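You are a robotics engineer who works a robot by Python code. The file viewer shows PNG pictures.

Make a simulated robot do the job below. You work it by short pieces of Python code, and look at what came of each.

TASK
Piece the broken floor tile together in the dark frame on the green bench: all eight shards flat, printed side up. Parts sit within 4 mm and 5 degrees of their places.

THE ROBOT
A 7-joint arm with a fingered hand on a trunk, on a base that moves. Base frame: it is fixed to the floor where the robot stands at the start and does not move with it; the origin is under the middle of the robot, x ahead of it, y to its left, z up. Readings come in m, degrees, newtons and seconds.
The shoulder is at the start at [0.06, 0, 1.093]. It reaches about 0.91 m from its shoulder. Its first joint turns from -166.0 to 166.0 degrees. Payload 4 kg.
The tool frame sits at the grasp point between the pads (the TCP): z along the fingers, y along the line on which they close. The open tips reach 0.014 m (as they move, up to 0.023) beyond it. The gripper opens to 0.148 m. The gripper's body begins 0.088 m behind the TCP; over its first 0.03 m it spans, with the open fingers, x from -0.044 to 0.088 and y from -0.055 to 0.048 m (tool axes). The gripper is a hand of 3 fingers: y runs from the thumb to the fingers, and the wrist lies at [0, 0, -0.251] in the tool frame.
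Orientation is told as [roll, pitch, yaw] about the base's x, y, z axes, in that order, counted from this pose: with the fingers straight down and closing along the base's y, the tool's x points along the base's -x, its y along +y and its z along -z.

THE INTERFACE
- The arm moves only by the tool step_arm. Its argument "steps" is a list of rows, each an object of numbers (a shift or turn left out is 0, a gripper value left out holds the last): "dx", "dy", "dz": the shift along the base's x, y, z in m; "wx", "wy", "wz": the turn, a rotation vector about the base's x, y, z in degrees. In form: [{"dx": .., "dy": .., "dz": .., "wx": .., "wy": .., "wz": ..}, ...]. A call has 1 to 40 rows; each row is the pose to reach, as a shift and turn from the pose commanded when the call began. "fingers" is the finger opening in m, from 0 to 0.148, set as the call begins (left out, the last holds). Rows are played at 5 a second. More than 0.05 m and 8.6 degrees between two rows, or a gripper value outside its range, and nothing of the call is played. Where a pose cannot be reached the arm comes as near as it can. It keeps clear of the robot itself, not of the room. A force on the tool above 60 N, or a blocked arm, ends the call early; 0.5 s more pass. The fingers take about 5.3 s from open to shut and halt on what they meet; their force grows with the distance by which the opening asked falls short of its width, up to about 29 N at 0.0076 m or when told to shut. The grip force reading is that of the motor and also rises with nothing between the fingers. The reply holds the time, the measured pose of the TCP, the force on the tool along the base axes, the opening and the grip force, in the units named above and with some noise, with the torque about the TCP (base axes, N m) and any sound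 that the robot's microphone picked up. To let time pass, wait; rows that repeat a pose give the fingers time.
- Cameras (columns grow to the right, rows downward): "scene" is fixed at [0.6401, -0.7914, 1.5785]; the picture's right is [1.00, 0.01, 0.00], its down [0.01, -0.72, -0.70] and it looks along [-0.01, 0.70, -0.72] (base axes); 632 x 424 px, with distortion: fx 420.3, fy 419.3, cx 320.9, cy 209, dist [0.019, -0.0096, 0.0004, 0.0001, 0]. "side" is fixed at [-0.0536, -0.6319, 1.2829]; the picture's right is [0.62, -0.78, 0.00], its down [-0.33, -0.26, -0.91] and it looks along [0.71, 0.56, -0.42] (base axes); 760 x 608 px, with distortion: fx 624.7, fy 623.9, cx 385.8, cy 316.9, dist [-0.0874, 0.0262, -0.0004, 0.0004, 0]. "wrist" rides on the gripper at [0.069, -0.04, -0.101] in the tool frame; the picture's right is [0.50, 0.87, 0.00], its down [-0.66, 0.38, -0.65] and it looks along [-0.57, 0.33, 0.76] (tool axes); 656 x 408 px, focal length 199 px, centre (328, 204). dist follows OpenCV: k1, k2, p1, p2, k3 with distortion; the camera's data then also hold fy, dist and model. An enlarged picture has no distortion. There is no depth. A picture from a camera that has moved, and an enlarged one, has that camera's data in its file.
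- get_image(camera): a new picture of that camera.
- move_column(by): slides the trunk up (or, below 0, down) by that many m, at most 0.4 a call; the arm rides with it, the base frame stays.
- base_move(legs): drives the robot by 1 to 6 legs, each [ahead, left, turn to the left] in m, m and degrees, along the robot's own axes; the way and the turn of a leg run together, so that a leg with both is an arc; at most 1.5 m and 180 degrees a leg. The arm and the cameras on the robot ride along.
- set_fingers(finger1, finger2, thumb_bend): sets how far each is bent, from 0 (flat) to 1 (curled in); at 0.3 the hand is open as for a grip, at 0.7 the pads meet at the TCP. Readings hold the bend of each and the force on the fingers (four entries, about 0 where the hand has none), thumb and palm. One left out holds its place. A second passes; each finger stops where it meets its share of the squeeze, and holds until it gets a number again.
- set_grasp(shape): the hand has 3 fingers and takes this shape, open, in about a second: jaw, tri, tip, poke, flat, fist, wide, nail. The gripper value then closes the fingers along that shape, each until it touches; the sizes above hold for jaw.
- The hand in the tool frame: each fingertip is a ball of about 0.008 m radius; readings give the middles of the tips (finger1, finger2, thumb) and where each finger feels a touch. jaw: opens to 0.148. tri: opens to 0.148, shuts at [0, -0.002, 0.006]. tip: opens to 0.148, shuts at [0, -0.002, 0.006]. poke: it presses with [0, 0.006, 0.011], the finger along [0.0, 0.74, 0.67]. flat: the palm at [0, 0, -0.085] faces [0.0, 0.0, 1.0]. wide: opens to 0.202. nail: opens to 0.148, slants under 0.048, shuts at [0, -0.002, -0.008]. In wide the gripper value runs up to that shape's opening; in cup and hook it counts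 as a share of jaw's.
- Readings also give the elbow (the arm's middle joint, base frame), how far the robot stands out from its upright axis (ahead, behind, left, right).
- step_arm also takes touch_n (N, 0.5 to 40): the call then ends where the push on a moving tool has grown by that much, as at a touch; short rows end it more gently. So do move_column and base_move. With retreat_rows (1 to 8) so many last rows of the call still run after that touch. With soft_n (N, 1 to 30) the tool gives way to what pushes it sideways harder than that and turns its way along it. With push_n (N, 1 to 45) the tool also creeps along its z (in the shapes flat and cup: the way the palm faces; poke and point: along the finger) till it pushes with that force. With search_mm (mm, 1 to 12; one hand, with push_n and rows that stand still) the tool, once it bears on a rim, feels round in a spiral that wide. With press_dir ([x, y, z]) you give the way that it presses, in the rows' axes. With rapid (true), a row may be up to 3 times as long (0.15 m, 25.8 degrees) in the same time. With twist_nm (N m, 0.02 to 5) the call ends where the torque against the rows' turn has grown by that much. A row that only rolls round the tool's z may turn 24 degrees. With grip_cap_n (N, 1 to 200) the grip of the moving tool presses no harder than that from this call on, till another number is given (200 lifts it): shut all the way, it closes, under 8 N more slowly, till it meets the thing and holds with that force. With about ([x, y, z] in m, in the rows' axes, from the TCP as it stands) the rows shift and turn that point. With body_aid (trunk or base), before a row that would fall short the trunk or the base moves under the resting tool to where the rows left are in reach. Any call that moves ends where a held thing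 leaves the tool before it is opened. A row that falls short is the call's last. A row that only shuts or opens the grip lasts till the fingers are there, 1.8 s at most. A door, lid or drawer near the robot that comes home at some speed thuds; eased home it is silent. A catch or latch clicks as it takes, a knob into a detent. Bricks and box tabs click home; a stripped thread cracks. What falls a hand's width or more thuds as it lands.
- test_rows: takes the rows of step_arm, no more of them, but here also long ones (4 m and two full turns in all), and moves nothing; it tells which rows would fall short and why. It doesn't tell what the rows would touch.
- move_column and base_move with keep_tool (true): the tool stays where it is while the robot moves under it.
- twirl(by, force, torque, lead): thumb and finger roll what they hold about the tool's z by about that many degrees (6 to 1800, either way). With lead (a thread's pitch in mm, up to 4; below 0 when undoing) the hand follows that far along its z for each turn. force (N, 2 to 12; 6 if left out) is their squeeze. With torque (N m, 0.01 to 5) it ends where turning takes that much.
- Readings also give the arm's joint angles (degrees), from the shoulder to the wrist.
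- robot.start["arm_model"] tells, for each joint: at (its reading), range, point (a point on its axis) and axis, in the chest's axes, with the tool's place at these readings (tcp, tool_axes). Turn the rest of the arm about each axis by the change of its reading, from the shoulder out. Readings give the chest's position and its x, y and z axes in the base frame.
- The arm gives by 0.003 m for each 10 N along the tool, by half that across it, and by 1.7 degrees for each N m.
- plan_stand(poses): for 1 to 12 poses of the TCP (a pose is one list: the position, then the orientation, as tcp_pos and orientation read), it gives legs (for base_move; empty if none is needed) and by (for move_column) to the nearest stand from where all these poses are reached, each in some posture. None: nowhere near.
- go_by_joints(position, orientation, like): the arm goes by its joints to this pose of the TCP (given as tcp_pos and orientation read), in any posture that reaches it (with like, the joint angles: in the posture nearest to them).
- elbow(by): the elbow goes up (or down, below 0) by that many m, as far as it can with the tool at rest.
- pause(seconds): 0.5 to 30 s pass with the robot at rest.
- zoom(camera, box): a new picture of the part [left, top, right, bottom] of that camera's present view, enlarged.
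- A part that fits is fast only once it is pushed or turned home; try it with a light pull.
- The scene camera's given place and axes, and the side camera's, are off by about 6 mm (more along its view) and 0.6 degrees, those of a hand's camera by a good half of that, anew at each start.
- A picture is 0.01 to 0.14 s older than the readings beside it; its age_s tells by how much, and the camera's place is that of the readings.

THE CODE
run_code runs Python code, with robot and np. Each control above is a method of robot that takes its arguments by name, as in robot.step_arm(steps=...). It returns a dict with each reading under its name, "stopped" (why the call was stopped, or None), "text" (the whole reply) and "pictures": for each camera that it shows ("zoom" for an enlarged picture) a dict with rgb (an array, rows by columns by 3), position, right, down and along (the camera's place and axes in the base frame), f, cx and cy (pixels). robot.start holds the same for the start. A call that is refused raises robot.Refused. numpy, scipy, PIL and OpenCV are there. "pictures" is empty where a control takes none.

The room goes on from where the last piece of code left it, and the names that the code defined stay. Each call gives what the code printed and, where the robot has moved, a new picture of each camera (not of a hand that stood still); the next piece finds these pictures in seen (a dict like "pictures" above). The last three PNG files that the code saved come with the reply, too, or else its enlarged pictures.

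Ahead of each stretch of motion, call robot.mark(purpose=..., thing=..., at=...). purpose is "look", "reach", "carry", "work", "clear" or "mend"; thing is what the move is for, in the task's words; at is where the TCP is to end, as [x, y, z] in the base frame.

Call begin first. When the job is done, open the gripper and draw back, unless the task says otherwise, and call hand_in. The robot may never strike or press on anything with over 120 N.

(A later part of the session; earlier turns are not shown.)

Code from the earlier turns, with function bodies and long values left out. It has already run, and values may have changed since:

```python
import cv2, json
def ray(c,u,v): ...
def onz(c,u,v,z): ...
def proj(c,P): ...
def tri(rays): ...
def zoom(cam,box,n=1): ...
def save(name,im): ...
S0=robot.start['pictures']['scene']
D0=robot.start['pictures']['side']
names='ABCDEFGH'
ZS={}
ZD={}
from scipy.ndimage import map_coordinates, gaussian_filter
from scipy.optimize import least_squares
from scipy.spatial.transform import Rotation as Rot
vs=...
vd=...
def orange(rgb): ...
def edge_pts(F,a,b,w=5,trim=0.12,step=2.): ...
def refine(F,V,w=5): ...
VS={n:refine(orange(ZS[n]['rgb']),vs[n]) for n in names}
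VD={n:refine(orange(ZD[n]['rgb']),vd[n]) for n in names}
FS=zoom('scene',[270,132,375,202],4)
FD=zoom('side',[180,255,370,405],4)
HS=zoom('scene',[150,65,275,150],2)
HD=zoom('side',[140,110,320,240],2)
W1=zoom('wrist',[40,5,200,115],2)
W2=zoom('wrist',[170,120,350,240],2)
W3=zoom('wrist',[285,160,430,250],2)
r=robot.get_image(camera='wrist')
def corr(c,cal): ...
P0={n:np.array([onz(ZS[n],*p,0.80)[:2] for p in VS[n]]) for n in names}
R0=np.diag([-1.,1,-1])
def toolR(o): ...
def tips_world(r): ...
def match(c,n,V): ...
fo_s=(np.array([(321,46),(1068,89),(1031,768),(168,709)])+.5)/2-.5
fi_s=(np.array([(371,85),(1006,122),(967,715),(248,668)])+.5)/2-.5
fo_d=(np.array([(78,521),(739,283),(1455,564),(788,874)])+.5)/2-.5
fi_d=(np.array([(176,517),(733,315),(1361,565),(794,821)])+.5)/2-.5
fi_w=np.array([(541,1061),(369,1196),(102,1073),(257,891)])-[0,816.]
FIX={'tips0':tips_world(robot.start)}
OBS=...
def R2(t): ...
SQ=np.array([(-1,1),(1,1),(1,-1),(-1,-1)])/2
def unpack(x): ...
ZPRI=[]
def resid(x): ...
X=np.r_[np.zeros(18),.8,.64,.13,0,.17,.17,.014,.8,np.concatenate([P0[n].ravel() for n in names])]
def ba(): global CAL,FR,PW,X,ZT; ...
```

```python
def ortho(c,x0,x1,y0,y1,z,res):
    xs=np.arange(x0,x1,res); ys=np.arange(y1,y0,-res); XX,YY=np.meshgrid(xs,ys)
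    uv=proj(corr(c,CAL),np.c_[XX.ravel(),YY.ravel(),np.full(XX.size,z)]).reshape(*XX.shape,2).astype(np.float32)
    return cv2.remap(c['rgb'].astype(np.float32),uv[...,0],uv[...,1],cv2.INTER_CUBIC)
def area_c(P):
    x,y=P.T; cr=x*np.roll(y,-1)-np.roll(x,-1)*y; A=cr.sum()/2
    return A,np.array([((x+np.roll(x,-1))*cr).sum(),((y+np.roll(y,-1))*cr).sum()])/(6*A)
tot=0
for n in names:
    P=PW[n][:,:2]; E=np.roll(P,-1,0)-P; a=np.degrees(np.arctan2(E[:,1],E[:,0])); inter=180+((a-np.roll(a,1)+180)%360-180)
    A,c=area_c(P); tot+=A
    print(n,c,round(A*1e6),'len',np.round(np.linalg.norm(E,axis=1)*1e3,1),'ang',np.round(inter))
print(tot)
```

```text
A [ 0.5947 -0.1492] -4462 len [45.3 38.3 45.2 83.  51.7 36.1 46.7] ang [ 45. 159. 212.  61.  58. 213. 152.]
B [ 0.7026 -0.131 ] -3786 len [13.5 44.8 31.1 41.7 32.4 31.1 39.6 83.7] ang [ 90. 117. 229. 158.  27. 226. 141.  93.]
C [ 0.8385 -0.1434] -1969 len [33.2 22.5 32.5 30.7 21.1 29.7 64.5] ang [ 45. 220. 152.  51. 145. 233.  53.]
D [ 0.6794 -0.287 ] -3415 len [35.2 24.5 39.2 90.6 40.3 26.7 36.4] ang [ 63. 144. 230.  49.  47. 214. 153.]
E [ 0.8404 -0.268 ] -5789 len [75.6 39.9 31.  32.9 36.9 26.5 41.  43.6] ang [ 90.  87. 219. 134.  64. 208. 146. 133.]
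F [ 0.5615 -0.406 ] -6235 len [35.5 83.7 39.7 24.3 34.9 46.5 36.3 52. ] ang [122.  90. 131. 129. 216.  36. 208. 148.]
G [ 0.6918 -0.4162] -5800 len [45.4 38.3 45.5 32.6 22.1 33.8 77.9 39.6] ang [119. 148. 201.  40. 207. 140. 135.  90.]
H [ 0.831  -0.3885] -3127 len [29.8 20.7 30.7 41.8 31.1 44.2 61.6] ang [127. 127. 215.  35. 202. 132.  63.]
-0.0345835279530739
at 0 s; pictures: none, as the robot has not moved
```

```python
# local shapes in tile frame orientation (centroid at origin). polygons clockwise.
# clockwise border edge index and its direction in tile frame (top edge: 0 deg, right: -90, bottom: 180, left: 90)
def edge_ang(P,i): e=P[(i+1)%len(P)]-P[i]; return np.arctan2(e[1],e[0])
# clockwise: F short (top) -> F long (right) -> D -> E short(right) -> E long(bottom) -> B long(bottom) -> B short(left) -> H -> C -> G long(left) -> G short(top) -> A
bord=dict(F=(1,-90),D=(3,-90),E=(0,180),B=(7,180),H=(6,90),C=(6,90),G=(6,90),A=(3,0))
start=dict(F=(.08,.11),D=(.08,.11-.0845),E=(.08,-.11),B=(.004,-.11),H=(-.08,-.096),C=(-.08,-.033),G=(-.08,.032),A=(-.039,.11))
SH={};TH0={};T0={}
for n in names:
    P=PW[n][:,:2]; c=area_c(P)[1]; i,a=bord[n]; th=edge_ang(P,i)-np.radians(a)
    SH[n]=(P-c)@R2(-th).T; TH0[n]=th; T0[n]=np.r_[np.array(start[n])-SH[n][i],0]
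def place(n,p): return SH[n]@R2(p[2]).T+p[:2]
pairs=[];bords=[]
for n in names:
    P=place(n,T0[n])
    for i in range(len(P)):
        a,b=P[i],P[(i+1)%len(P)]; f=False
        for m in names:
            if m==n: continue
            Q=place(m,T0[m])
            for j in range(len(Q)):
                if np.linalg.norm(Q[j]-b)<.006 and np.linalg.norm(Q[(j+1)%len(Q)]-a)<.006: pairs.append((n,i,m,j)); f=True
        if not f: bords.append((n,i))
print(len(pairs),bords)
def res2(x):
    T={n:x[3*k:3*k+3] for k,n in enumerate(names)}; g,w,h=x[24:]; r=[]
    for n,i,m,j in pairs:
        P=place(n,T[n]);Q=place(m,T[m]); e=P[(i+1)%len(P)]-P[i]; nn=np.array([-e[1],e[0]])/np.linalg.norm(e)
        r+=[(Q[j]-P[i])@nn-g,(Q[(j+1)%len(Q)]-P[i])@nn-g]
    for n,i in bords:
        P=place(n,T[n]); e=P[(i+1)%len(P)]-P[i]; nn=np.round(np.array([-e[1],e[0]])/np.linalg.norm(e))
        d=abs(nn)@[w/2,h/2]; r+=[P[i]@nn-d,P[(i+1)%len(P)]@nn-d]
    return np.array(r)*1e3
s=least_squares(res2,np.r_[np.concatenate([T0[n] for n in names]),.001,.16,.22]); print(s.x[24:]*1e3,np.std(s.fun),np.abs(s.fun).max())
TT={n:s.x[3*k:3*k+3] for k,n in enumerate(names)};print(TT,{n:round(np.degrees(TH0[n]),1) for n in names})
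res=.00025; img=np.zeros((1000,800,3),np.float32)+60
XX,YY=np.meshgrid((np.arange(800)-400)*res,(500-np.arange(1000))*res); G=np.c_[XX.ravel(),YY.ravel()]
def topx(P): return np.c_[P[:,0]/res+400,500-P[:,1]/res]
for n in names:
    L=(G-TT[n][:2])@R2(-TT[n][2]).T; Wd=L@R2(TH0[n]).T+area_c(PW[n][:,:2])[1]
    uv=proj(corr(ZS[n],CAL),np.c_[Wd,np.full(len(Wd),ZT)]).reshape(1000,800,2).astype(np.float32)
    im=cv2.remap(ZS[n]['rgb'],uv[...,0],uv[...,1],cv2.INTER_LINEAR)*1.4
    m=np.zeros((1000,800),np.uint8); cv2.fillPoly(m,[np.round(topx(place(n,TT[n]))).astype(np.int32)],1); img[m>0]=im[m>0]
img=np.clip(img,0,255).astype(np.uint8)
for n in names:
    p=tuple(int(v) for v in topx(TT[n][None,:2])[0]); cv2.circle(img,p,4,(0,0,0),-1); cv2.putText(img,n,p,0,1.2,(0,0,0),2)
TILE=img.copy(); save('s1.png',img)
```

```text
48 [('A', 3), ('B', 0), ('B', 7), ('C', 6), ('D', 3), ('E', 0), ('E', 7), ('F', 0), ('F', 1), ('G', 6), ('G', 7), ('H', 6)]
[  0.7819 160.0413 220.3097] 0.04861306170476252 0.15715197110419327
{'A': array([-0.0003,  0.0674,  0.0003]), 'B': array([-0.0276, -0.0814,  0.0003]), 'C': array([-0.0545, -0.0047, -0.0013]), 'D': array([ 0.0503, -0.0181, -0.0004]), 'E': array([ 0.0349, -0.0708, -0.0006]), 'F': array([0.0472, 0.0522, 0.0018]), 'G': array([-0.0486,  0.0558,  0.0007]), 'H': array([-0.0545, -0.0504, -0.0017])} {'A': np.float64(166.6), 'B': np.float64(-152.3), 'C': np.float64(4.1), 'D': np.float64(-28.2), 'E': np.float64(-173.9), 'F': np.float64(2.7), 'G': np.float64(-267.3), 'H': np.float64(-50.5)}
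at 0 s; pictures: s1.png
```

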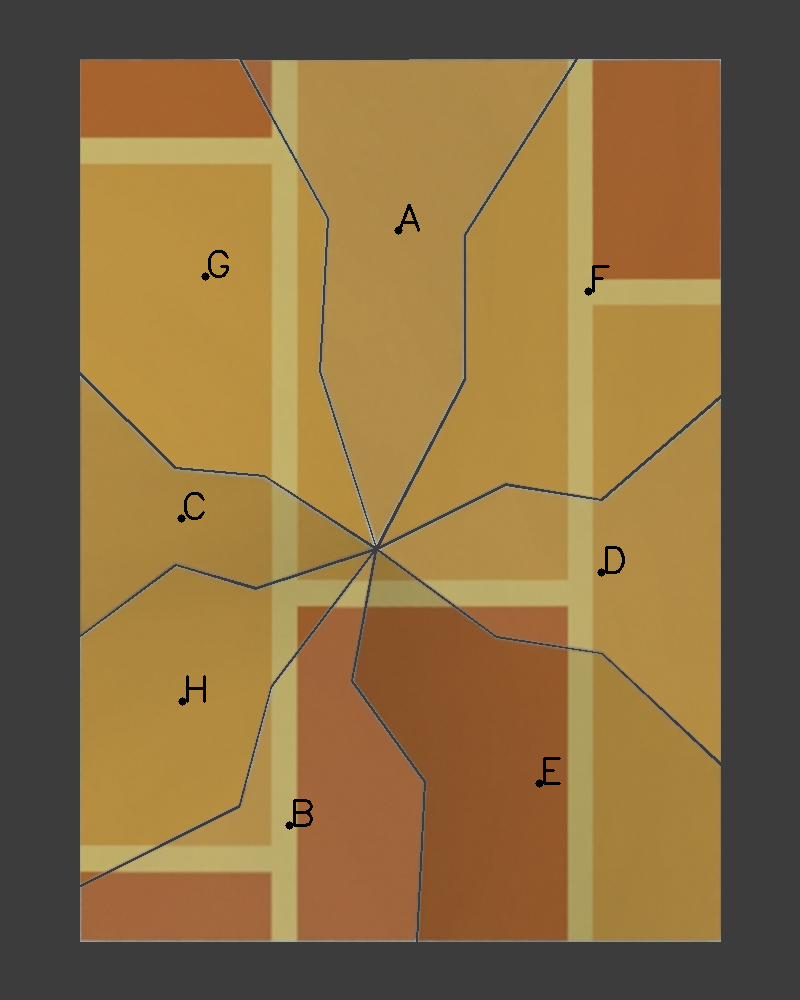

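```python
def sdist(P,Q):
    # signed distance of points Q to polygon P, closest point
    Q=np.atleast_2d(Q); a=P[None]; e=(np.roll(P,-1,0)-P)[None]; d=Q[:,None]-a
    t=np.clip((d*e).sum(-1)/(e*e).sum(-1),0,1); cp=a+t[...,None]*e; D=np.linalg.norm(Q[:,None]-cp,axis=-1); k=D.argmin(1); i=np.arange(len(Q))
    y0=a[...,1];y1=y0+e[...,1]; cond=((y0>Q[:,None,1])!=(y1>Q[:,None,1]))&(Q[:,None,0]<a[...,0]+e[...,0]*(Q[:,None,1]-y0)/(e[...,1]+1e-15))
    return D[i,k]*np.where(cond.sum(1)%2,-1,1),cp[i,k],t[i,k]
def udirs(psi): a=psi+np.radians([150,30,-90]); return np.c_[np.cos(a),np.sin(a)]
RB=.008
import matplotlib; matplotlib.use('Agg'); import matplotlib.pyplot as plt
```

```text
Traceback (most recent call last):
  File "code10", line 10, in <module>
    import matplotlib; matplotlib.use('Agg'); import matplotlib.pyplot as plt
    ^^^^^^^^^^^^^^^^^
ModuleNotFoundError: No module named 'matplotlib'
at 0 s; pictures: none, as the robot has not moved
```

```python
GR={}
rng=np.random.default_rng(0)
for n in names:
    L=[]
    for ps in range(0,120,3):
        U=udirs(np.radians(ps)); got=[]
        for k in range(6):
            s=least_squares(lambda x:(sdist(SH[n],x[:2]+x[2]*U)[0]-RB)*1e3,np.r_[rng.normal(0,.008,2)*(k>0),.035],x_scale=.01)
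            if s.cost<1e-6 and s.x[2]>.015 and not any(np.linalg.norm(s.x-g)<1e-3 for g in got):
                got.append(s.x); Q=s.x[:2]+s.x[2]*U; d,cp,t=sdist(SH[n],Q); N=(Q-cp)/RB
                ang=np.degrees(np.arctan2(U[:,0]*N[:,1]-U[:,1]*N[:,0],(U*N).sum(1)))
                marg=-sdist(cp,np.zeros(2))[0][0]
                if np.abs(ang).max()<42 and marg>0.002: L.append((ps,s.x,ang,marg,t))
    GR[n]=L; print(n)
    for ps,x,ang,marg,t in L: print('  ',ps,np.round(x*1e3,1),np.round(ang),round(marg*1e3,1),np.round(t,2))
def height(c,top,bot,z):
    c=corr(c,CAL); P=onz(c,*top,z); zs=np.linspace(0,.03,301); e=np.linalg.norm(proj(c,P-np.outer(zs,[0,0,1]))-bot,axis=1); return zs[e.argmin()]
print('thick',height(ZD['A'],(326,416),(326,452),ZT),height(ZD['D'],(1351-760,361),(1348-760,396),ZT),height(ZD['G'],(433,446),(429,484),ZT))
print('rim',height(FD,(733/2,315/2),(733/2,331/2),FR[6]),'frame',height(FD,(788/2,874/2),(791/2,927/2),FR[6]))
S0['cam']='scene';D0['cam']='side'; cs=corr(S0,CAL)
for p in [(281,121),(440,125),(207,422),(498,422)]: print(onz(cs,*p,.799))
```

```text
A
B
   0 [11.2 -2.9 33.9] [15. -6.  0.] 3.5 [0.24 1.   0.24]
   3 [11.5 -3.  33.8] [12.  2. -3.] 3.8 [0.18 1.   0.21]
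   6 [11.7 -3.2 33.7] [ 9. -0. -6.] 4.3 [0.12 0.96 0.19]
   96 [ 5.4 -4.4 35.4] [24. 39. -9.] 8.2 [0.48 0.58 0.28]
   99 [ 6.3 -4.1 34.9] [ 21.  36. -12.] 7.3 [0.45 0.54 0.23]
   102 [ 7.1 -3.9 34.6] [ 18.  33. -15.] 6.4 [0.42 0.5  0.18]
   105 [ 7.9 -3.6 34.3] [ 15.  30. -18.] 5.6 [0.38 0.46 0.13]
   108 [ 8.7 -3.4 34.1] [ 12.  27. -21.] 4.9 [0.35 0.42 0.08]
   111 [ 9.4 -3.2 34. ] [  9.  24. -24.] 4.3 [0.32 0.38 0.03]
   114 [10.2 -2.9 34. ] [  6.  21. -23.] 3.8 [0.29 0.34 1.  ]
   117 [10.8 -2.8 34. ] [  3.  18. -14.] 3.5 [0.27 0.3  1.  ]
C
   57 [-5.1 -6.8 31.9] [-27. -42. -39.] 4.9 [0.11 0.7  0.97]
D
   72 [ 6.8 -3.5 32.5] [39. 29. 18.] 5.9 [0.61 0.18 0.63]
   75 [ 7.2 -3.2 31.6] [36. 26. 15.] 5.2 [0.53 0.14 0.6 ]
   78 [ 7.5 -2.9 30.9] [33. 23. 12.] 4.5 [0.46 0.11 0.58]
   81 [ 7.4 -2.2 30.6] [ 30. -30.   9.] 7.7 [0.41 0.8  0.56]
   84 [ 7.1 -1.3 30.7] [ 27. -33.   6.] 8.1 [0.37 0.72 0.53]
   87 [ 6.9 -0.5 30.8] [ 24. -36.   3.] 8.5 [0.33 0.65 0.5 ]
   90 [ 6.6  0.4 31. ] [ 21. -39.   0.] 8.9 [0.3  0.58 0.47]
   114 [ 3.4  7.1 37.5] [-37. -34. -24.] 8.8 [0.84 1.   0.23]
   117 [ 3.2  7.  38.7] [-40. -30. -27.] 9.2 [0.78 0.95 0.21]
E
   0 [-11.2   2.5  49.9] [20. 17.  0.] 11.2 [0.01 0.38 0.75]
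   3 [-10.6   1.8  49.3] [38. 14. -3.] 11.5 [1.   0.34 0.7 ]
   24 [ 6.5 -7.7 43.4] [  3.  -7. -24.] 8.6 [0.9  0.38 0.28]
   27 [ 7.  -8.3 43.9] [  0. -10. -27.] 8.0 [0.83 0.34 0.24]
   30 [ 7.5 -8.9 44.4] [ -3. -13. -30.] 7.4 [0.75 0.3  0.2 ]
   33 [ 8.  -9.5 45.2] [ -6. -16. -33.] 6.9 [0.68 0.26 0.17]
   36 [  8.5 -10.1  46. ] [ -9. -19. -36.] 6.5 [0.6  0.22 0.13]
   39 [  9.  -10.8  47.1] [-12. -22. -39.] 6.3 [0.52 0.18 0.09]
   48 [ 10.6 -12.5  51.1] [-21. -31. -23.] 6.6 [0.27 0.02 0.  ]
   51 [ 10.5 -12.   52.1] [-24. -17.  -4.] 6.4 [0.21 1.   0.  ]
   54 [  9.8 -12.   52.6] [-27.  -3.  10.] 6.3 [0.14 0.96 0.  ]
   57 [  8.7 -11.9  52.8] [-30.  -6.  24.] 7.8 [0.08 0.81 0.  ]
   60 [  7.3 -11.4  52.9] [-33.  -9.  30.] 9.8 [0.03 0.66 0.96]
   63 [  5.9 -10.8  53. ] [-31. -12.  27.] 12.0 [1.  0.5 0.9]
   66 [  4.7 -10.1  53.1] [-22. -15.  24.] 14.4 [1.   0.34 0.82]
   69 [ 3.5 -9.2 53.2] [-15. -18.  21.] 16.7 [1.   0.19 0.74]
   99 [-13.5   7.5  57.8] [-7. 41. 38.] 13.8 [1.   0.78 0.77]
   102 [-13.    6.2  56.4] [18. 38. 35.] 12.7 [1.   0.65 0.72]
   105 [-12.7   5.5  54.8] [15. 35. 32.] 12.3 [0.95 0.53 0.66]
   108 [-12.3   4.9  53.4] [12. 32. 29.] 11.9 [0.91 0.42 0.6 ]
   111 [-12.    4.2  52.3] [ 9. 29. 26.] 11.6 [0.86 0.31 0.54]
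   114 [-11.8   3.6  51.3] [ 6. 26. 23.] 11.4 [0.82 0.21 0.48]
   117 [-11.5   3.1  50.5] [ 3. 23. 20.] 11.2 [0.78 0.11 0.43]
F
   0 [  1.1 -13.7  45.9] [ 30. -30. -10.] 9.3 [0.86 0.58 0.02]
   3 [  2.3 -13.6  46. ] [ 27. -33.  10.] 9.2 [0.81 0.56 1.  ]
   6 [  3.5 -11.7  46.2] [ 24. -36.  35.] 11.0 [0.8  0.51 0.99]
   9 [ 4.7 -8.5 46.5] [ 21. -39.  32.] 14.0 [0.83 0.44 0.87]
   12 [ 5.9 -5.3 46.9] [ 18. -42.  29.] 16.8 [0.86 0.38 0.74]
   30 [13.9 16.1 52.3] [-13. -34.  34.] 4.3 [1. 1. 0.]
   48 [ 5.9 20.  46.9] [-18.  12.  42.] 2.5 [0.76 0.52 0.83]
   51 [ 4.7 20.1 46.5] [-21.   9.  39.] 2.7 [0.7  0.41 0.8 ]
   54 [ 3.5 20.1 46.2] [-24.   6.  36.] 2.7 [0.64 0.31 0.78]
   57 [ 2.3 20.1 46. ] [-27.   3.  33.] 2.8 [0.58 0.21 0.75]
   60 [ 1.  20.1 45.9] [-30.  -0.  30.] 2.9 [0.53 0.11 0.73]
   63 [-0.2 20.1 46. ] [-33.  -3.  27.] 2.9 [0.47 0.   0.7 ]
   66 [-1.4 19.3 46.2] [-36.  20.  24.] 3.8 [0.39 1.   0.69]
   102 [ -4.3 -12.3  46.2] [  8.  15. -12.] 7.8 [0.84 0.08 0.72]
   105 [ -3.7 -12.2  46.1] [  5.  12. -15.] 8.0 [0.71 0.04 0.7 ]
   108 [ -3.  -12.1  46.1] [  2.   9. -18.] 8.3 [0.59 0.   0.67]
   111 [ -2.3 -12.1  46.2] [ -1.  19. -21.] 9.4 [0.46 1.   0.64]
   114 [ -1.3 -12.4  46.2] [ -4.  33. -24.] 10.3 [0.32 1.   0.62]
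   117 [ -0.1 -13.1  46. ] [ -7.  33. -27.] 9.9 [0.17 0.94 0.6 ]
G
   0 [ -0.8 -11.4  44.7] [ 30. -33.  -5.] 11.2 [0.44 0.08 0.66]
   3 [  0.5 -11.7  44.8] [ 27. -36.  -8.] 10.9 [0.41 0.04 0.5 ]
   6 [  1.7 -11.9  45. ] [ 24. -36. -11.] 10.5 [0.38 1.   0.33]
   9 [  2.8 -12.4  45.2] [ 21. -28. -14.] 9.2 [0.35 1.   0.18]
   48 [ 3.3 17.1 44.9] [-18. -22.  39.] 4.9 [0.34 0.   0.71]
   51 [ 2.2 18.3 44.6] [-21.   2.  36.] 3.7 [0.33 0.   0.63]
   54 [ 1.1 18.3 44.3] [-24.   6.  33.] 3.7 [0.3  0.94 0.57]
   57 [-0.  18.2 44.2] [-27.   3.  30.] 3.7 [0.28 0.85 0.52]
   60 [-1.1 18.2 44.2] [-30.  -0.  27.] 3.7 [0.25 0.76 0.47]
   63 [-2.3 18.1 44.3] [-33.  -3.  24.] 3.7 [0.22 0.68 0.42]
   66 [-3.4 18.1 44.6] [-36.  -6.  21.] 3.7 [0.2  0.59 0.37]
   69 [-4.5 18.  44.9] [-39.  -9.  18.] 3.7 [0.17 0.5  0.32]
   72 [-5.7 18.  45.4] [-42. -12.  15.] 3.7 [0.14 0.41 0.27]
   90 [-12.5  15.5  50.6] [-23.  23.   7.] 3.4 [1. 1. 1.]
   111 [-4.4 -9.8 45.1] [-20.  39. -24.] 12.2 [1.   0.54 0.21]
   114 [ -3.2 -10.8  44.8] [  1.  36. -27.] 11.4 [0.98 0.5  0.18]
   117 [ -2.  -11.1  44.7] [ -2.  33. -30.] 11.3 [0.82 0.47 0.13]
H
   36 [ 1.8  4.5 35.5] [-6.  7. 39.] 11.9 [0.75 0.79 0.88]
   39 [ 1.1  5.  35.1] [-9.  4. 36.] 11.5 [0.73 0.66 0.82]
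   42 [ 0.4  5.5 34.7] [-12.   1.  33.] 11.1 [0.71 0.53 0.75]
   45 [-0.2  5.9 34.5] [-15.  -2.  30.] 10.7 [0.69 0.41 0.69]
   48 [-0.9  6.3 34.3] [-18.  -5.  27.] 10.2 [0.67 0.29 0.63]
   51 [-1.5  6.8 34.3] [-21.  -8.  24.] 9.7 [0.65 0.16 0.57]
   54 [-2.2  7.2 34.3] [-24. -11.  21.] 9.2 [0.63 0.04 0.51]
   57 [-2.8  7.5 34.5] [-27.  -2.  18.] 8.8 [0.61 1.   0.45]
   60 [-3.6  7.1 34.6] [-30.  14.  15.] 9.0 [0.57 1.   0.42]
   63 [-4.5  5.9 34.7] [-33.  32.  12.] 9.9 [0.53 1.   0.41]
   66 [-5.4  3.8 34.8] [-36.  31.   9.] 11.5 [0.47 0.89 0.42]
   69 [-6.4  1.8 34.9] [-39.  28.   6.] 10.6 [0.41 0.77 0.43]
   108 [ -6.2 -12.6  36.8] [ 39.  42. -33.] 5.7 [0.8  0.93 0.12]
thick 0.009999999999999998 0.0098 0.009999999999999998
rim 0.0043 frame 0.011999999999999999
[0.4775 0.3843 0.799 ]
[0.9957 0.3774 0.799 ]
[ 0.4374 -0.5432  0.799 ]
[ 0.9409 -0.5281  0.799 ]
at 0 s; pictures: none, as the robot has not moved
```

```python
def contact(P,c,u,r0=.075):
    r=np.full(len(c),r0)
    for it in range(25):
        d,cp,t=sdist(P,c+r[:,None]*u); r=r-(d-RB)*1.0
        r=np.clip(r,0,.09)
    Q=c+r[:,None]*u; d,cp,t=sdist(P,Q); N=(Q-cp)/np.abs(d)[:,None]
    return r,np.degrees(np.arctan2(u[0]*N[:,1]-u[1]*N[:,0],N@u))
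from scipy.ndimage import maximum_filter
g=np.arange(-24,25)*.001; CX,CY=np.meshgrid(g,g); C=np.c_[CX.ravel(),CY.ravel()]
fp=np.hypot(*np.meshgrid(np.arange(-2,3),np.arange(-2,3)))<=2.01
for n in names:
    L=[]
    for ps in range(0,120,3):
        U=udirs(np.radians(ps)); o=[contact(SH[n],C,u) for u in U]; r=np.array([a for a,b in o]); an=np.array([b for a,b in o])
        worst=maximum_filter(np.abs(an).max(0).reshape(CX.shape),footprint=fp).ravel()
        sc=worst+1.0*np.ptp(r,axis=0)*1e3+0.4*np.linalg.norm(C,axis=1)*1e3+.3*np.abs(an.sum(0))+1e3*(r.max(0)>.065)+1e3*(r.min(0)<.015)
        k=np.nanargmin(sc); L.append((sc[k],ps,C[k]*1e3,np.round(r[:,k]*1e3,1),np.round(an[:,k]),round(worst[k])))
    L.sort(key=lambda a:a[0]); print(n)
    for l in L[:6]: print('  ',round(l[0]),*l[1:])
```

```text
A
   12 60 [ 1. 19.] [31.8 31.7 31.3] [-1. -0. -2.] 2
   13 57 [ 1. 19.] [31.8 31.8 31.3] [2. 3. 1.] 3
   18 54 [ 1. 19.] [31.9 31.9 31.4] [5. 6. 4.] 6
   19 63 [ 0. 20.] [31.5 30.8 32.9] [-4. -3. -5.] 5
   24 51 [ 1. 19.] [32.1 32.1 31.5] [8. 9. 7.] 9
   29 66 [-2. 21.] [30.4 29.9 35.3] [-7. -6. -8.] 8
B
   18 6 [11. -1.] [32.4 33.  36. ] [ 9. -0. -6.] 9
   21 3 [12. -3.] [34.2 33.4 33.8] [12. -0. -3.] 12
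   22 9 [11.  1.] [31.7 31.8 38.2] [ 6. -3. -9.] 9
   25 0 [10. -3.] [32.7 35.  33.8] [15. -2.  0.] 15
   30 117 [10. -2.] [34.8 32.9 34.5] [ 3. 18. -6.] 19
   31 12 [11.  3.] [31.  30.8 40.6] [  3.  -6. -12.] 12
C
   21 27 [-13.   1.] [20.5 24.3 24.7] [  3. -12.  10.] 12
   27 24 [-13.   3.] [20.6 22.7 26.6] [ 6. -9. 13.] 13
   28 30 [-13.  -1.] [20.5 26.1 22.9] [  0. -15.   7.] 15
   35 21 [-13.   5.] [20.8 21.1 28.6] [ 9. -6. 16.] 16
   37 33 [-13.  -4.] [20.5 28.8 20.3] [ -3. -18.   4.] 18
   40 36 [5. 0.] [38.7 20.9 29.7] [ -6.  19. -18.] 19
D
   30 90 [15.  0.] [33.5 31.7 22.7] [-13.  11.   0.] 13
   33 87 [15. -2.] [31.6 33.7 22.7] [-10.  14.   3.] 14
   35 99 [-4. -3.] [24.5 40.  42.2] [ 12. -12.  -9.] 12
   36 81 [ 7. -2.] [30.8 30.5 31.1] [ 30. -30.   9.] 30
   37 102 [-2. -2.] [25.6 40.5 40.6] [  9. -15. -12.] 15
   37 84 [ 7. -1.] [31.  30.3 30.8] [ 27. -33.   6.] 33
E
   28 69 [  4. -10.] [53.2 53.9 52.6] [ -8. -18.  21.] 21
   31 72 [ 5. -7.] [56.1 51.6 50.6] [ -2. -21.  18.] 21
   32 66 [  5. -12.] [52.7 55.  52.7] [ -9. -15.  24.] 24
   34 60 [  8. -17.] [52.5 58.4 51.3] [-1. -9.  6.] 19
   36 57 [ 12. -18.] [55.6 58.4 47.4] [ 2. -6. -1.] 15
   37 6 [-5.  7.] [53.8 40.9 54.7] [14. 11. -6.] 14
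F
   22 105 [ -4. -12.] [46.3 45.7 46.4] [  5.  12. -15.] 15
   25 108 [ -3. -12.] [46.3 46.1 46.1] [  2.   9. -18.] 18
   26 102 [ -3. -12.] [46.7 47.2 44.8] [  8.  15. -12.] 15
   32 111 [ -2. -11.] [47.4 46.  45.9] [ -1.  11. -21.] 23
   33 33 [ 9. 11.] [47.8 60.6 51.9] [-3. -1.  8.] 13
   36 30 [ 7. 13.] [45.7 59.8 55.2] [-0. -1. 11.] 13
G
   30 9 [ 2. -9.] [44.4 44.7 48.6] [ 21. -10. -14.] 21
   33 12 [  0. -11.] [41.5 48.  47. ] [ 18. -13. -17.] 18
   33 6 [ 0. -9.] [43.2 46.1 47.8] [ 24. -10. -11.] 24
   34 87 [-9. 10.] [48.6 57.8 46.8] [-12.   1.  -0.] 14
   34 90 [-9. 15.] [52.8 53.4 47.1] [-15.   2.   3.] 18
   36 72 [-4.  2.] [45.4 61.8 42.9] [ -4. -12.  15.] 15
H
   24 33 [-3.  0.] [30.6 41.6 38.7] [-3. 10. -2.] 10
   25 36 [-3. -3.] [30.7 44.2 36.3] [-6.  7. -3.] 9
   29 51 [-1.  6.] [34.9 34.9 33.5] [-21.  -8.  24.] 24
   30 30 [-4.  2.] [29.6 40.4 40.8] [-0. 13. -3.] 13
   30 39 [-2. -6.] [31.9 46.5 33.3] [-9.  4. -0.] 11
   31 48 [-1.  6.] [34.2 34.7 34.4] [-18.  -5.  27.] 27
at 0 s; pictures: none, as the robot has not moved
```

```python
def eqgrip(n,ps,c0):
    U=udirs(np.radians(ps)); s=least_squares(lambda x:(sdist(SH[n],x[:2]+x[2]*U)[0]-RB)*1e3,np.array(c0)*1e-3,x_scale=.01)
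    o=[contact(SH[n],s.x[None,:2],u) for u in U]
    return dict(psi=ps,c=s.x[:2],r=np.array([a[0] for a,b in o]),ang=np.array([b[0] for a,b in o]))
def grip(n,ps,c):
    c=np.array(c)*1e-3; o=[contact(SH[n],c[None],u) for u in udirs(np.radians(ps))]
    return dict(psi=ps,c=c,r=np.array([a[0] for a,b in o]),ang=np.array([b[0] for a,b in o]))
GP=dict(F=eqgrip('F',103-120,(-4,-12,46)),G=grip('G',10-120,(1.5,-9.5)),E=eqgrip('E',26,(7,-8,44)),H=eqgrip('H',49-120,(-1,6,34)),
 A=eqgrip('A',60-240,(1,19,32)),B=eqgrip('B',6,(11,-3,34)),C=eqgrip('C',27-120,(-11,1,23)),D=grip('D',90-120,(13.5,-.5)))
TH0['G']+=2*np.pi
for ps in (12,15,18): print(eqgrip('G',ps,(3,-12,45)))
POS={}
for n in names:
    g=GP[n]; pk=area_c(PW[n][:,:2])[1]+R2(TH0[n])@g['c']; pl=FR[:2]+R2(FR[2])@(TT[n][:2]+g['c'])
    POS[n]=([*pk,.828,0,0,g['psi']+np.degrees(TH0[n])],[*pl,.833,0,0,g['psi']+np.degrees(FR[2])])
    print(n,g,np.array(POS[n][0]),np.array(POS[n][1]))
img=TILE.copy(); img=cv2.copyMakeBorder(img,40,40,40,40,0)
for k,n in enumerate(names):
    g=GP[n]; col=[(255,0,0),(0,255,0),(0,0,255),(255,255,255),(255,0,255),(0,255,255),(0,0,0),(120,120,255)][k]
    c=TT[n][:2]+g['c']
    for r,u in zip(g['r'],udirs(np.radians(g['psi']))):
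        p=tuple(int(v)+40 for v in topx((c+r*u)[None])[0]); cv2.circle(img,p,32,col,2); cv2.line(img,p,tuple(int(v)+40 for v in topx(c[None])[0]),col,1)
save('s1.png',img)
fl=lambda L:[[float(v) for v in p] for p in L]
print(robot.plan_stand(poses=fl([POS[n][0] for n in 'CEHFGA']+[POS[n][1] for n in 'FGAEH']))['text'])
for n in 'CEH': print(n,robot.plan_stand(poses=fl(POS[n]))['text'])
b=zoom('scene',[0,100,330,424]); save('s2.png',cv2.resize(b['rgb'],None,fx=2,fy=2)*1.8)
```

```text
{'psi': 12, 'c': array([ 0.0039, -0.0136]), 'r': array([0.0456, 0.0456, 0.0456]), 'ang': array([ 18.    , -25.4144, -44.7422])}
{'psi': 15, 'c': array([ 0.0052, -0.016 ]), 'r': array([0.0462, 0.0462, 0.0462]), 'ang': array([ 15.    , -29.9889, -47.7422])}
{'psi': 18, 'c': array([ 0.0065, -0.0185]), 'r': array([0.0469, 0.0469, 0.0469]), 'ang': array([ 12.    , -34.6212, -50.7422])}
A {'psi': -180, 'c': array([0.0007, 0.0191]), 'r': array([0.0316, 0.0316, 0.0316]), 'ang': array([-2.4687, -1.1801, -0.    ])} [  0.5896  -0.1676   0.828    0.       0.     -13.4184] [   0.6298    0.2407    0.833     0.        0.     -183.822 ]
B {'psi': 6, 'c': array([ 0.0117, -0.0032]), 'r': array([0.0337, 0.0337, 0.0337]), 'ang': array([ 9.0682, -0.1958, -6.    ])} [   0.6907   -0.1336    0.828     0.        0.     -146.3027] [0.6021 0.0711 0.833  0.     0.     2.178 ]
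C {'psi': -93, 'c': array([-0.0105,  0.0007]), 'r': array([0.023, 0.023, 0.023]), 'ang': array([ 28.0523, -43.3937,   3.    ])} [  0.8279  -0.1434   0.828    0.       0.     -88.9222] [  0.5584   0.1548   0.833    0.       0.     -96.822 ]
D {'psi': -30, 'c': array([ 0.0135, -0.0005]), 'r': array([0.0311, 0.0242, 0.032 ]), 'ang': array([ 10.9179,   0.    , -12.9419])} [  0.691   -0.2938   0.828    0.       0.     -58.2146] [  0.686    0.1317   0.833    0.       0.     -33.822 ]
E {'psi': 26, 'c': array([ 0.0068, -0.0081]), 'r': array([0.0437, 0.0437, 0.0437]), 'ang': array([  1.1255,  -9.0477, -26.    ])} [   0.8327   -0.2607    0.828     0.        0.     -147.8869] [ 0.66   0.073  0.833  0.     0.    22.178]
F {'psi': -17, 'c': array([-0.0041, -0.0123]), 'r': array([0.0461, 0.0461, 0.0461]), 'ang': array([ 14.4195, -13.    ,   7.3714])} [  0.5579  -0.4185   0.828    0.       0.     -14.2777] [  0.6693   0.1914   0.833    0.       0.     -20.822 ]
G {'psi': -110, 'c': array([ 0.0015, -0.0095]), 'r': array([0.0455, 0.0483, 0.0436]), 'ang': array([-11.1125, -15.276 ,  20.    ])} [  0.7012  -0.4143   0.828    0.       0.     -17.2761] [   0.5797    0.2038    0.833     0.        0.     -113.822 ]
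H {'psi': -71, 'c': array([-0.0011,  0.0065]), 'r': array([0.0343, 0.0343, 0.0343]), 'ang': array([ -5.5466,  26.0681, -19.    ])} [   0.8353   -0.3836    0.828     0.        0.     -121.4777] [  0.5652   0.1143   0.833    0.       0.     -74.822 ]
legs: None
by: None
C legs: [[0.225, 0.0, 0.0]]
by: 0.0
E legs: [[0.225, 0.0, 0.0]]
by: 0.0
H legs: [[0.15, -0.375, 0.0]]
by: 0.0
at 0 s; pictures: scene, wrist, side, s1.png, s2.png
```

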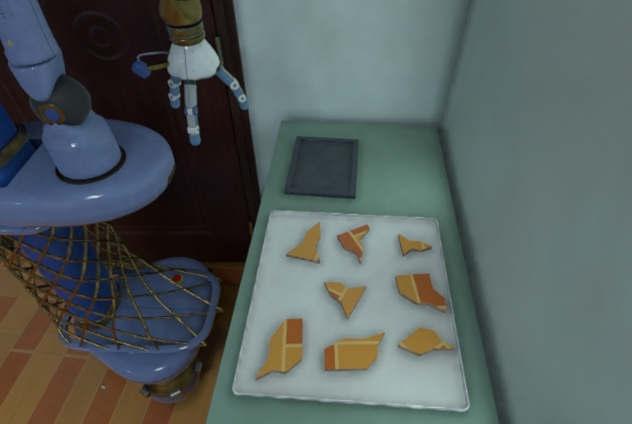

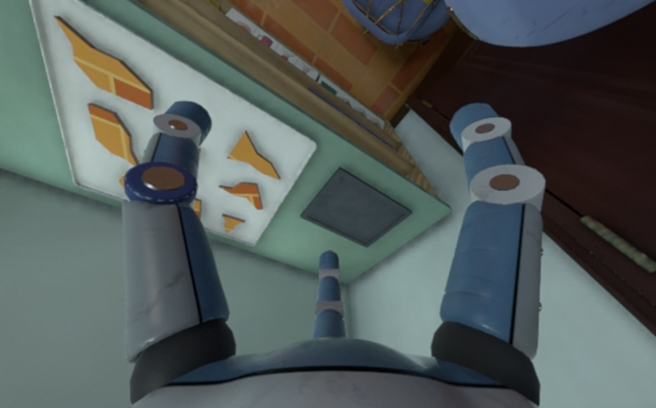

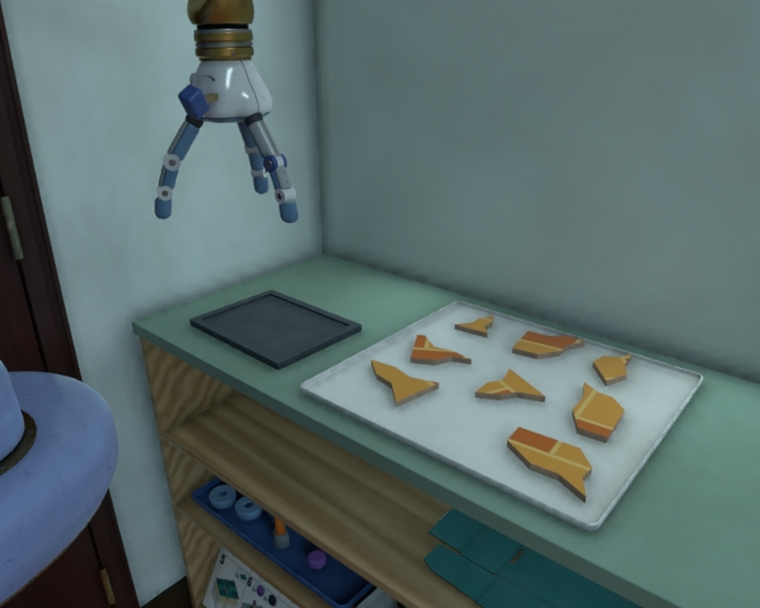

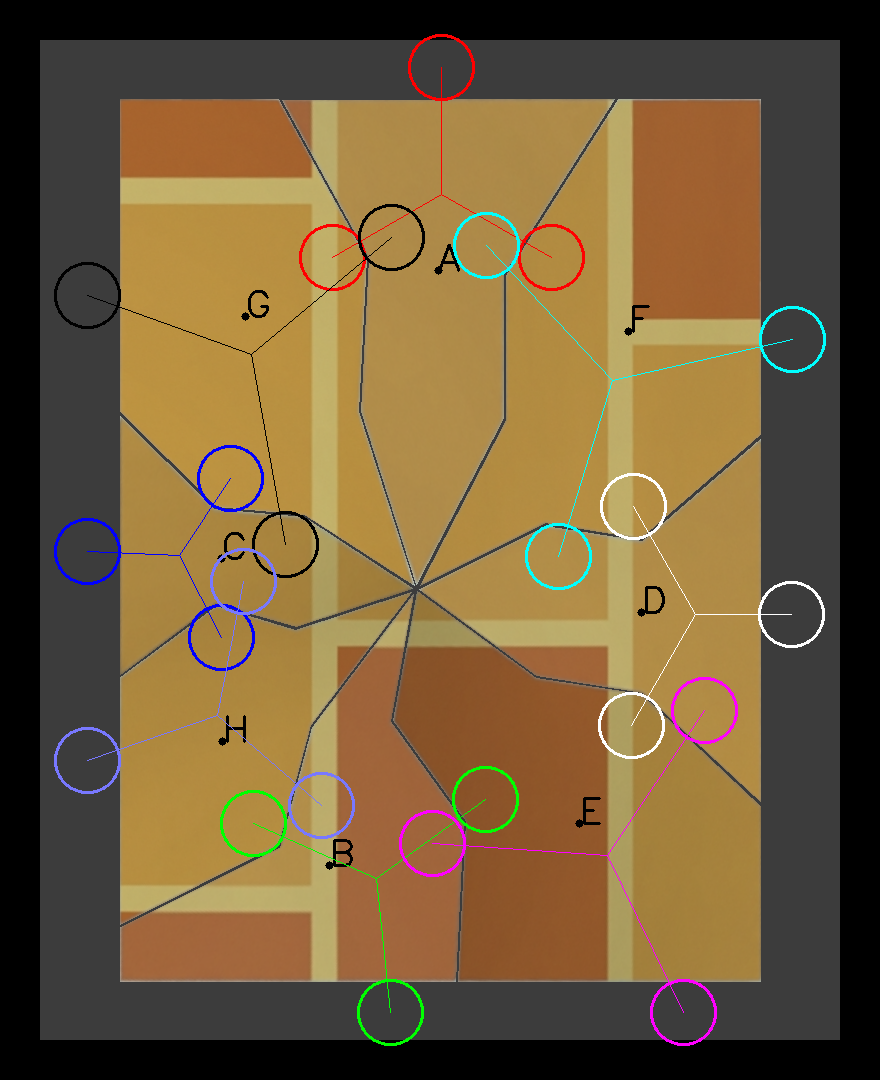

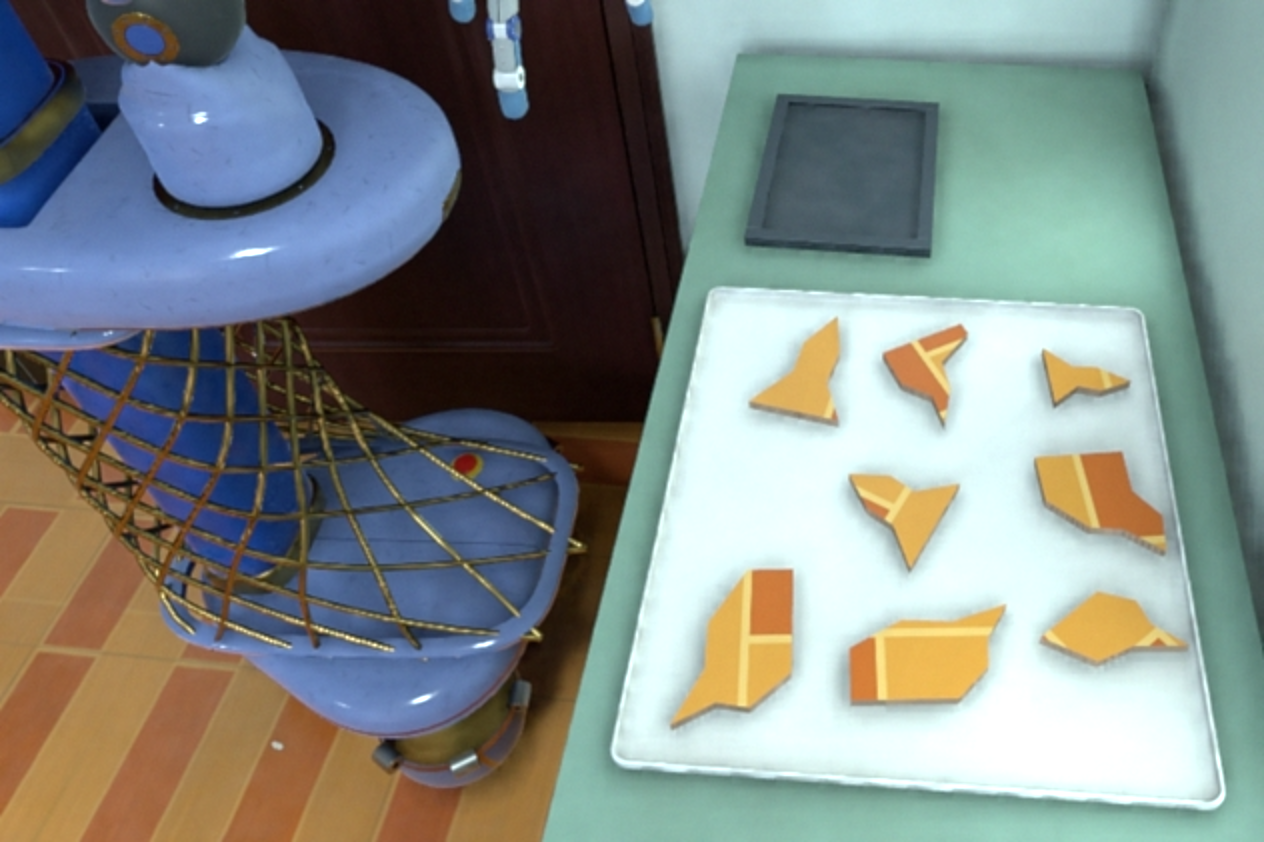

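```python
def ony(c,u,v,y):
    o,d=ray(c,u,v); return o+d*(y-o[1])/d[1]
cb=corr(b,CAL)
print('rim',ony(cb,585/2,547/2,0),'plate',ony(cb,462/2,180/2,0),'wheel',onz(cb,455/2,785/2,0.03),ony(cb,530/2,690/2,-.12))
AM=robot.start['arm_model']
def fk(q):
    R=np.eye(3);t=np.zeros(3)
    for qi,a0,p,ax in zip(q,AM['at'],AM['point'],AM['axis']):
        Ri=Rot.from_rotvec(np.radians(qi-a0)*np.array(ax)/np.linalg.norm(ax)).as_matrix(); p=np.array(p)
        t=t+R@(p-Ri@p);R=R@Ri
    return R@AM['tcp']+t,R@np.array(AM['tool_axes']).T
for q4 in (2,10,20,25,30,40,50,60):
    q=list(AM['at']);q[3]=q4;p,R=fk(q);print(q4,np.linalg.norm(p-.251*R[:,2]-[.06,0,0]))
p0=np.array(robot.start['tcp_pos'])
rows=[dict(dx=float(x-p0[0]),dy=float(-p0[1]),dz=float(.83-p0[2])) for x in np.arange(.6,.76,.01)]
print(robot.test_rows(steps=rows)['text'])
a=zoom('side',[130,380,600,608]); w=zoom('wrist',[150,0,500,210]); save('s1.png',a['rgb']*1.6); save('s2.png',cv2.resize(w['rgb'],None,fx=1.5,fy=1.5)*1.8)
```

```text
rim [0.2699 0.     0.2553] plate [0.2602 0.     0.9093] wheel [ 0.1003 -0.2391  0.03  ] [ 0.1839 -0.12    0.068 ]
2 0.6611970478879851
10 0.6639048667029924
20 0.6627429576239577
25 0.6602692679168
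30 0.656539239782828
40 0.6453409866294891
50 0.6292335367837227
60 0.608339654976044
would fall short: row 14, 15, 16, 17 (row 14: the arm is stretched; short by 0.007 m and 0.0 degrees; no clear posture reaches the last pose from here; it does with the base 0.1 m ahead and 0.0 to the left; it does with the tool turned by [0.0, -30.0, 0.0] degrees about the base axes; with body_aid the robot looks for a place from which the rows are in reach)
fingertips at the last pose, as now bent (base frame): [[0.69, 0.041, 0.824], [0.832, 0.041, 0.824], [0.761, -0.082, 0.824]]
at 0 s; pictures: scene, wrist, side, s1.png, s2.png
```

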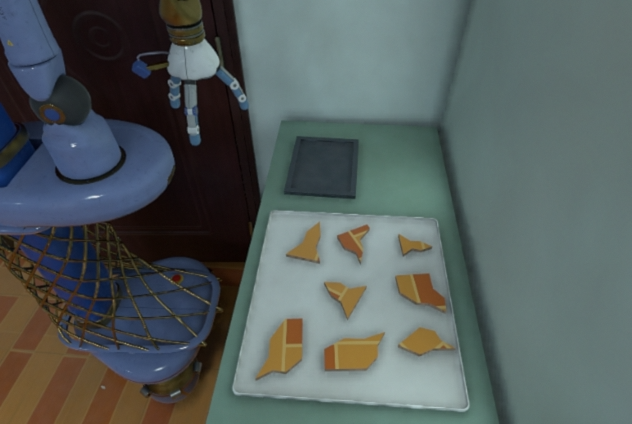

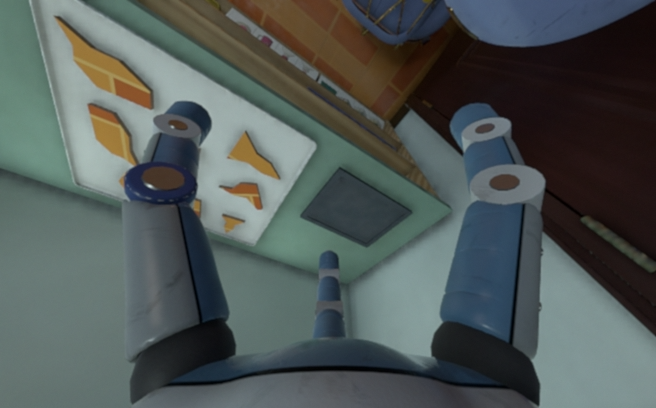

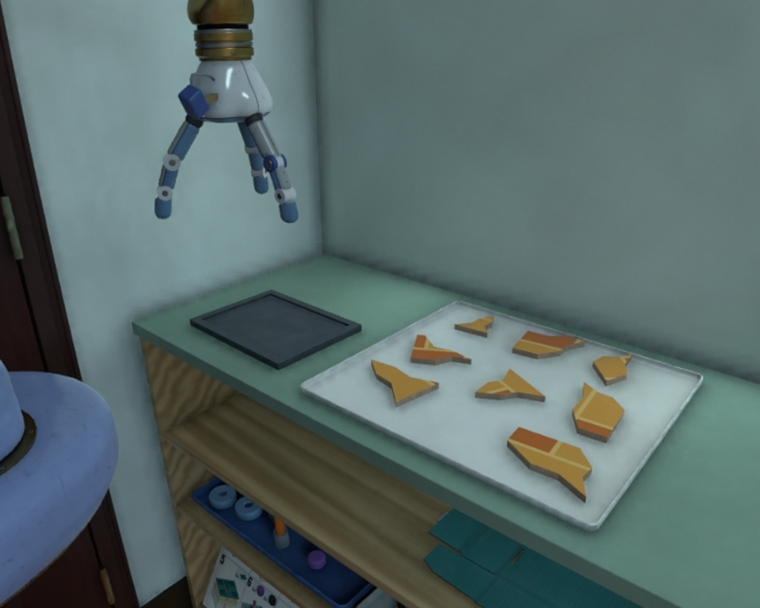

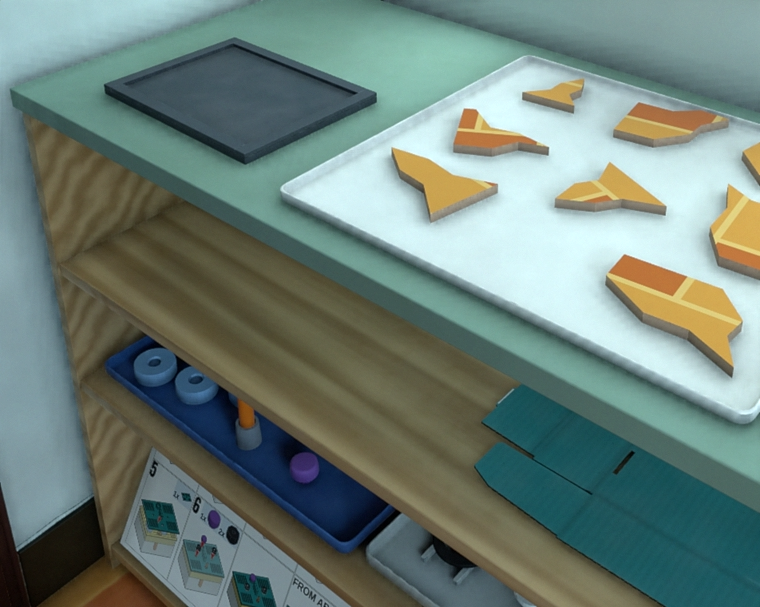

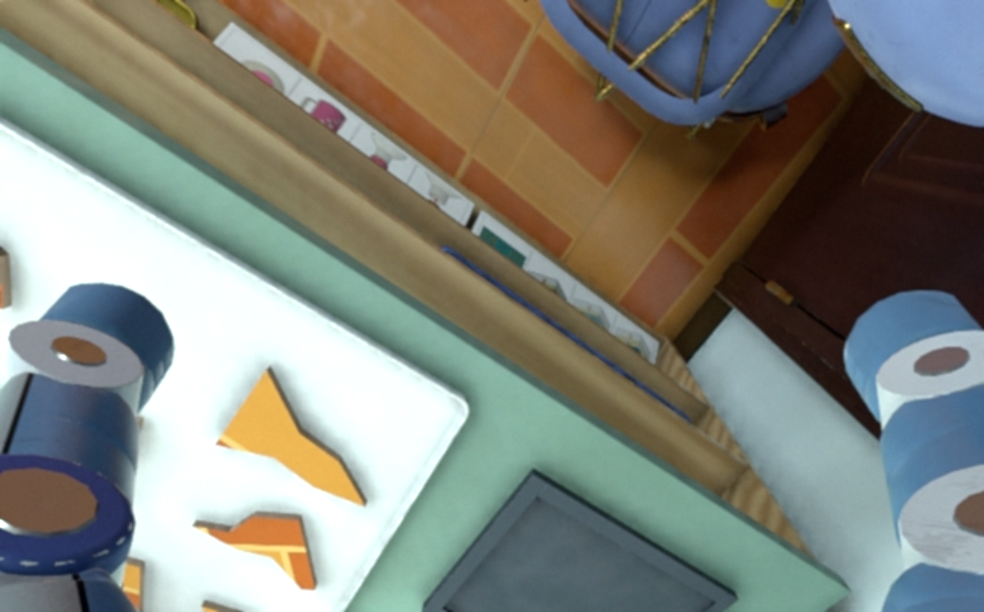

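```python
cw=corr(w,CAL);ca=corr(a,CAL)
print(tri([ray(cw,598/1.5,98/1.5),ray(cb,585/2,548/2)]),tri([ray(cw,695/1.5,133/1.5),ray(cb,585/2,467/2)]))
print('shelf1',tri([ray(cw,722/1.5,497/1.5),ray(ca,60,267)]))
print('shelf2',tri([ray(cw,692/1.5,410/1.5),ray(ca,84,392)]))
print('shelf3',tri([ray(cw,660/1.5,338/1.5),ray(ca,115,548)]))
print('top',tri([ray(cw,848/1.5,592/1.5),ray(ca,10,90)]))
print('floor',onz(cw,500/1.5,218/1.5,0.0),onz(cw,500/1.5,218/1.5,0.08),onz(cw,250/1.5,25/1.5,0.08))
```

```text
(array([0.2669, 0.0034, 0.2464]), [np.float64(0.0009212922088673678), np.float64(0.000921292208867382)]) (array([0.2328, 0.1449, 0.2329]), [np.float64(0.005598493361081558), np.float64(0.005598493361081479)])
shelf1 (array([0.5453, 0.4322, 0.4897]), [np.float64(0.020404234340431815), np.float64(0.020404234340431843)])
shelf2 (array([0.5053, 0.3764, 0.3261]), [np.float64(0.010521676106080803), np.float64(0.010521676106080709)])
shelf3 (array([0.4883, 0.3564, 0.0503]), [np.float64(0.001460983317275243), np.float64(0.0014609833172752348)])
top (array([0.4816, 0.3963, 0.7918]), [np.float64(0.000979568044560246), np.float64(0.0009795680445603857)])
floor [ 0.4796 -0.024   0.    ] [ 0.4694 -0.0296  0.08  ] [ 0.4451 -0.4644  0.08  ]
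at 0 s; pictures: none, as the robot has not moved
```

```python
robot.mark(purpose='reach',thing='shards on the tray',at=[0.545,-0.28,1.116])
r=robot.base_move(legs=[[0.157,-0.21,0]])
print(r['text'])
```

```text
t: 2.2
tcp_pos: [0.5456, -0.2758, 1.115]
orientation: [-0.1, 0.0, 0.3]
contact_force: [0.4, 0.1, 0.7]
wrist_torque: [0.04, 0.0, 0.0]
finger_gap: 0.1481
gripper_force: 0.1
shape: jaw
bend: [0.3, 0.3, 0.3]
finger forces: [0.1, 0.1, 0.0, 0.0, 0.0, 0.1]
fingertips: [[0.0711, 0.0405, 0.0053], [-0.071, 0.0409, 0.0052], [0.0005, -0.0817, 0.0055]]
joint angles: [-6.4, -3.3, -17.5, 111.0, -1.0, 72.1, -100.8]
elbow: [0.2342, -0.2189, 1.4306]
trunk travel left (down, up): [-0.528, 0.062]
robot x, y, heading: [0.1571, -0.2017, 0.5]
stands out: [0.472, 0.33, 0.32, 0.303]
chest position: [0.1555, -0.2078, 1.0927]
chest axes: [[1.0, 0.0051, 0.0001], [-0.0051, 1.0, -0.0002], [-0.0001, 0.0002, 1.0]]
at 2 s; pictures: scene, wrist, side
```

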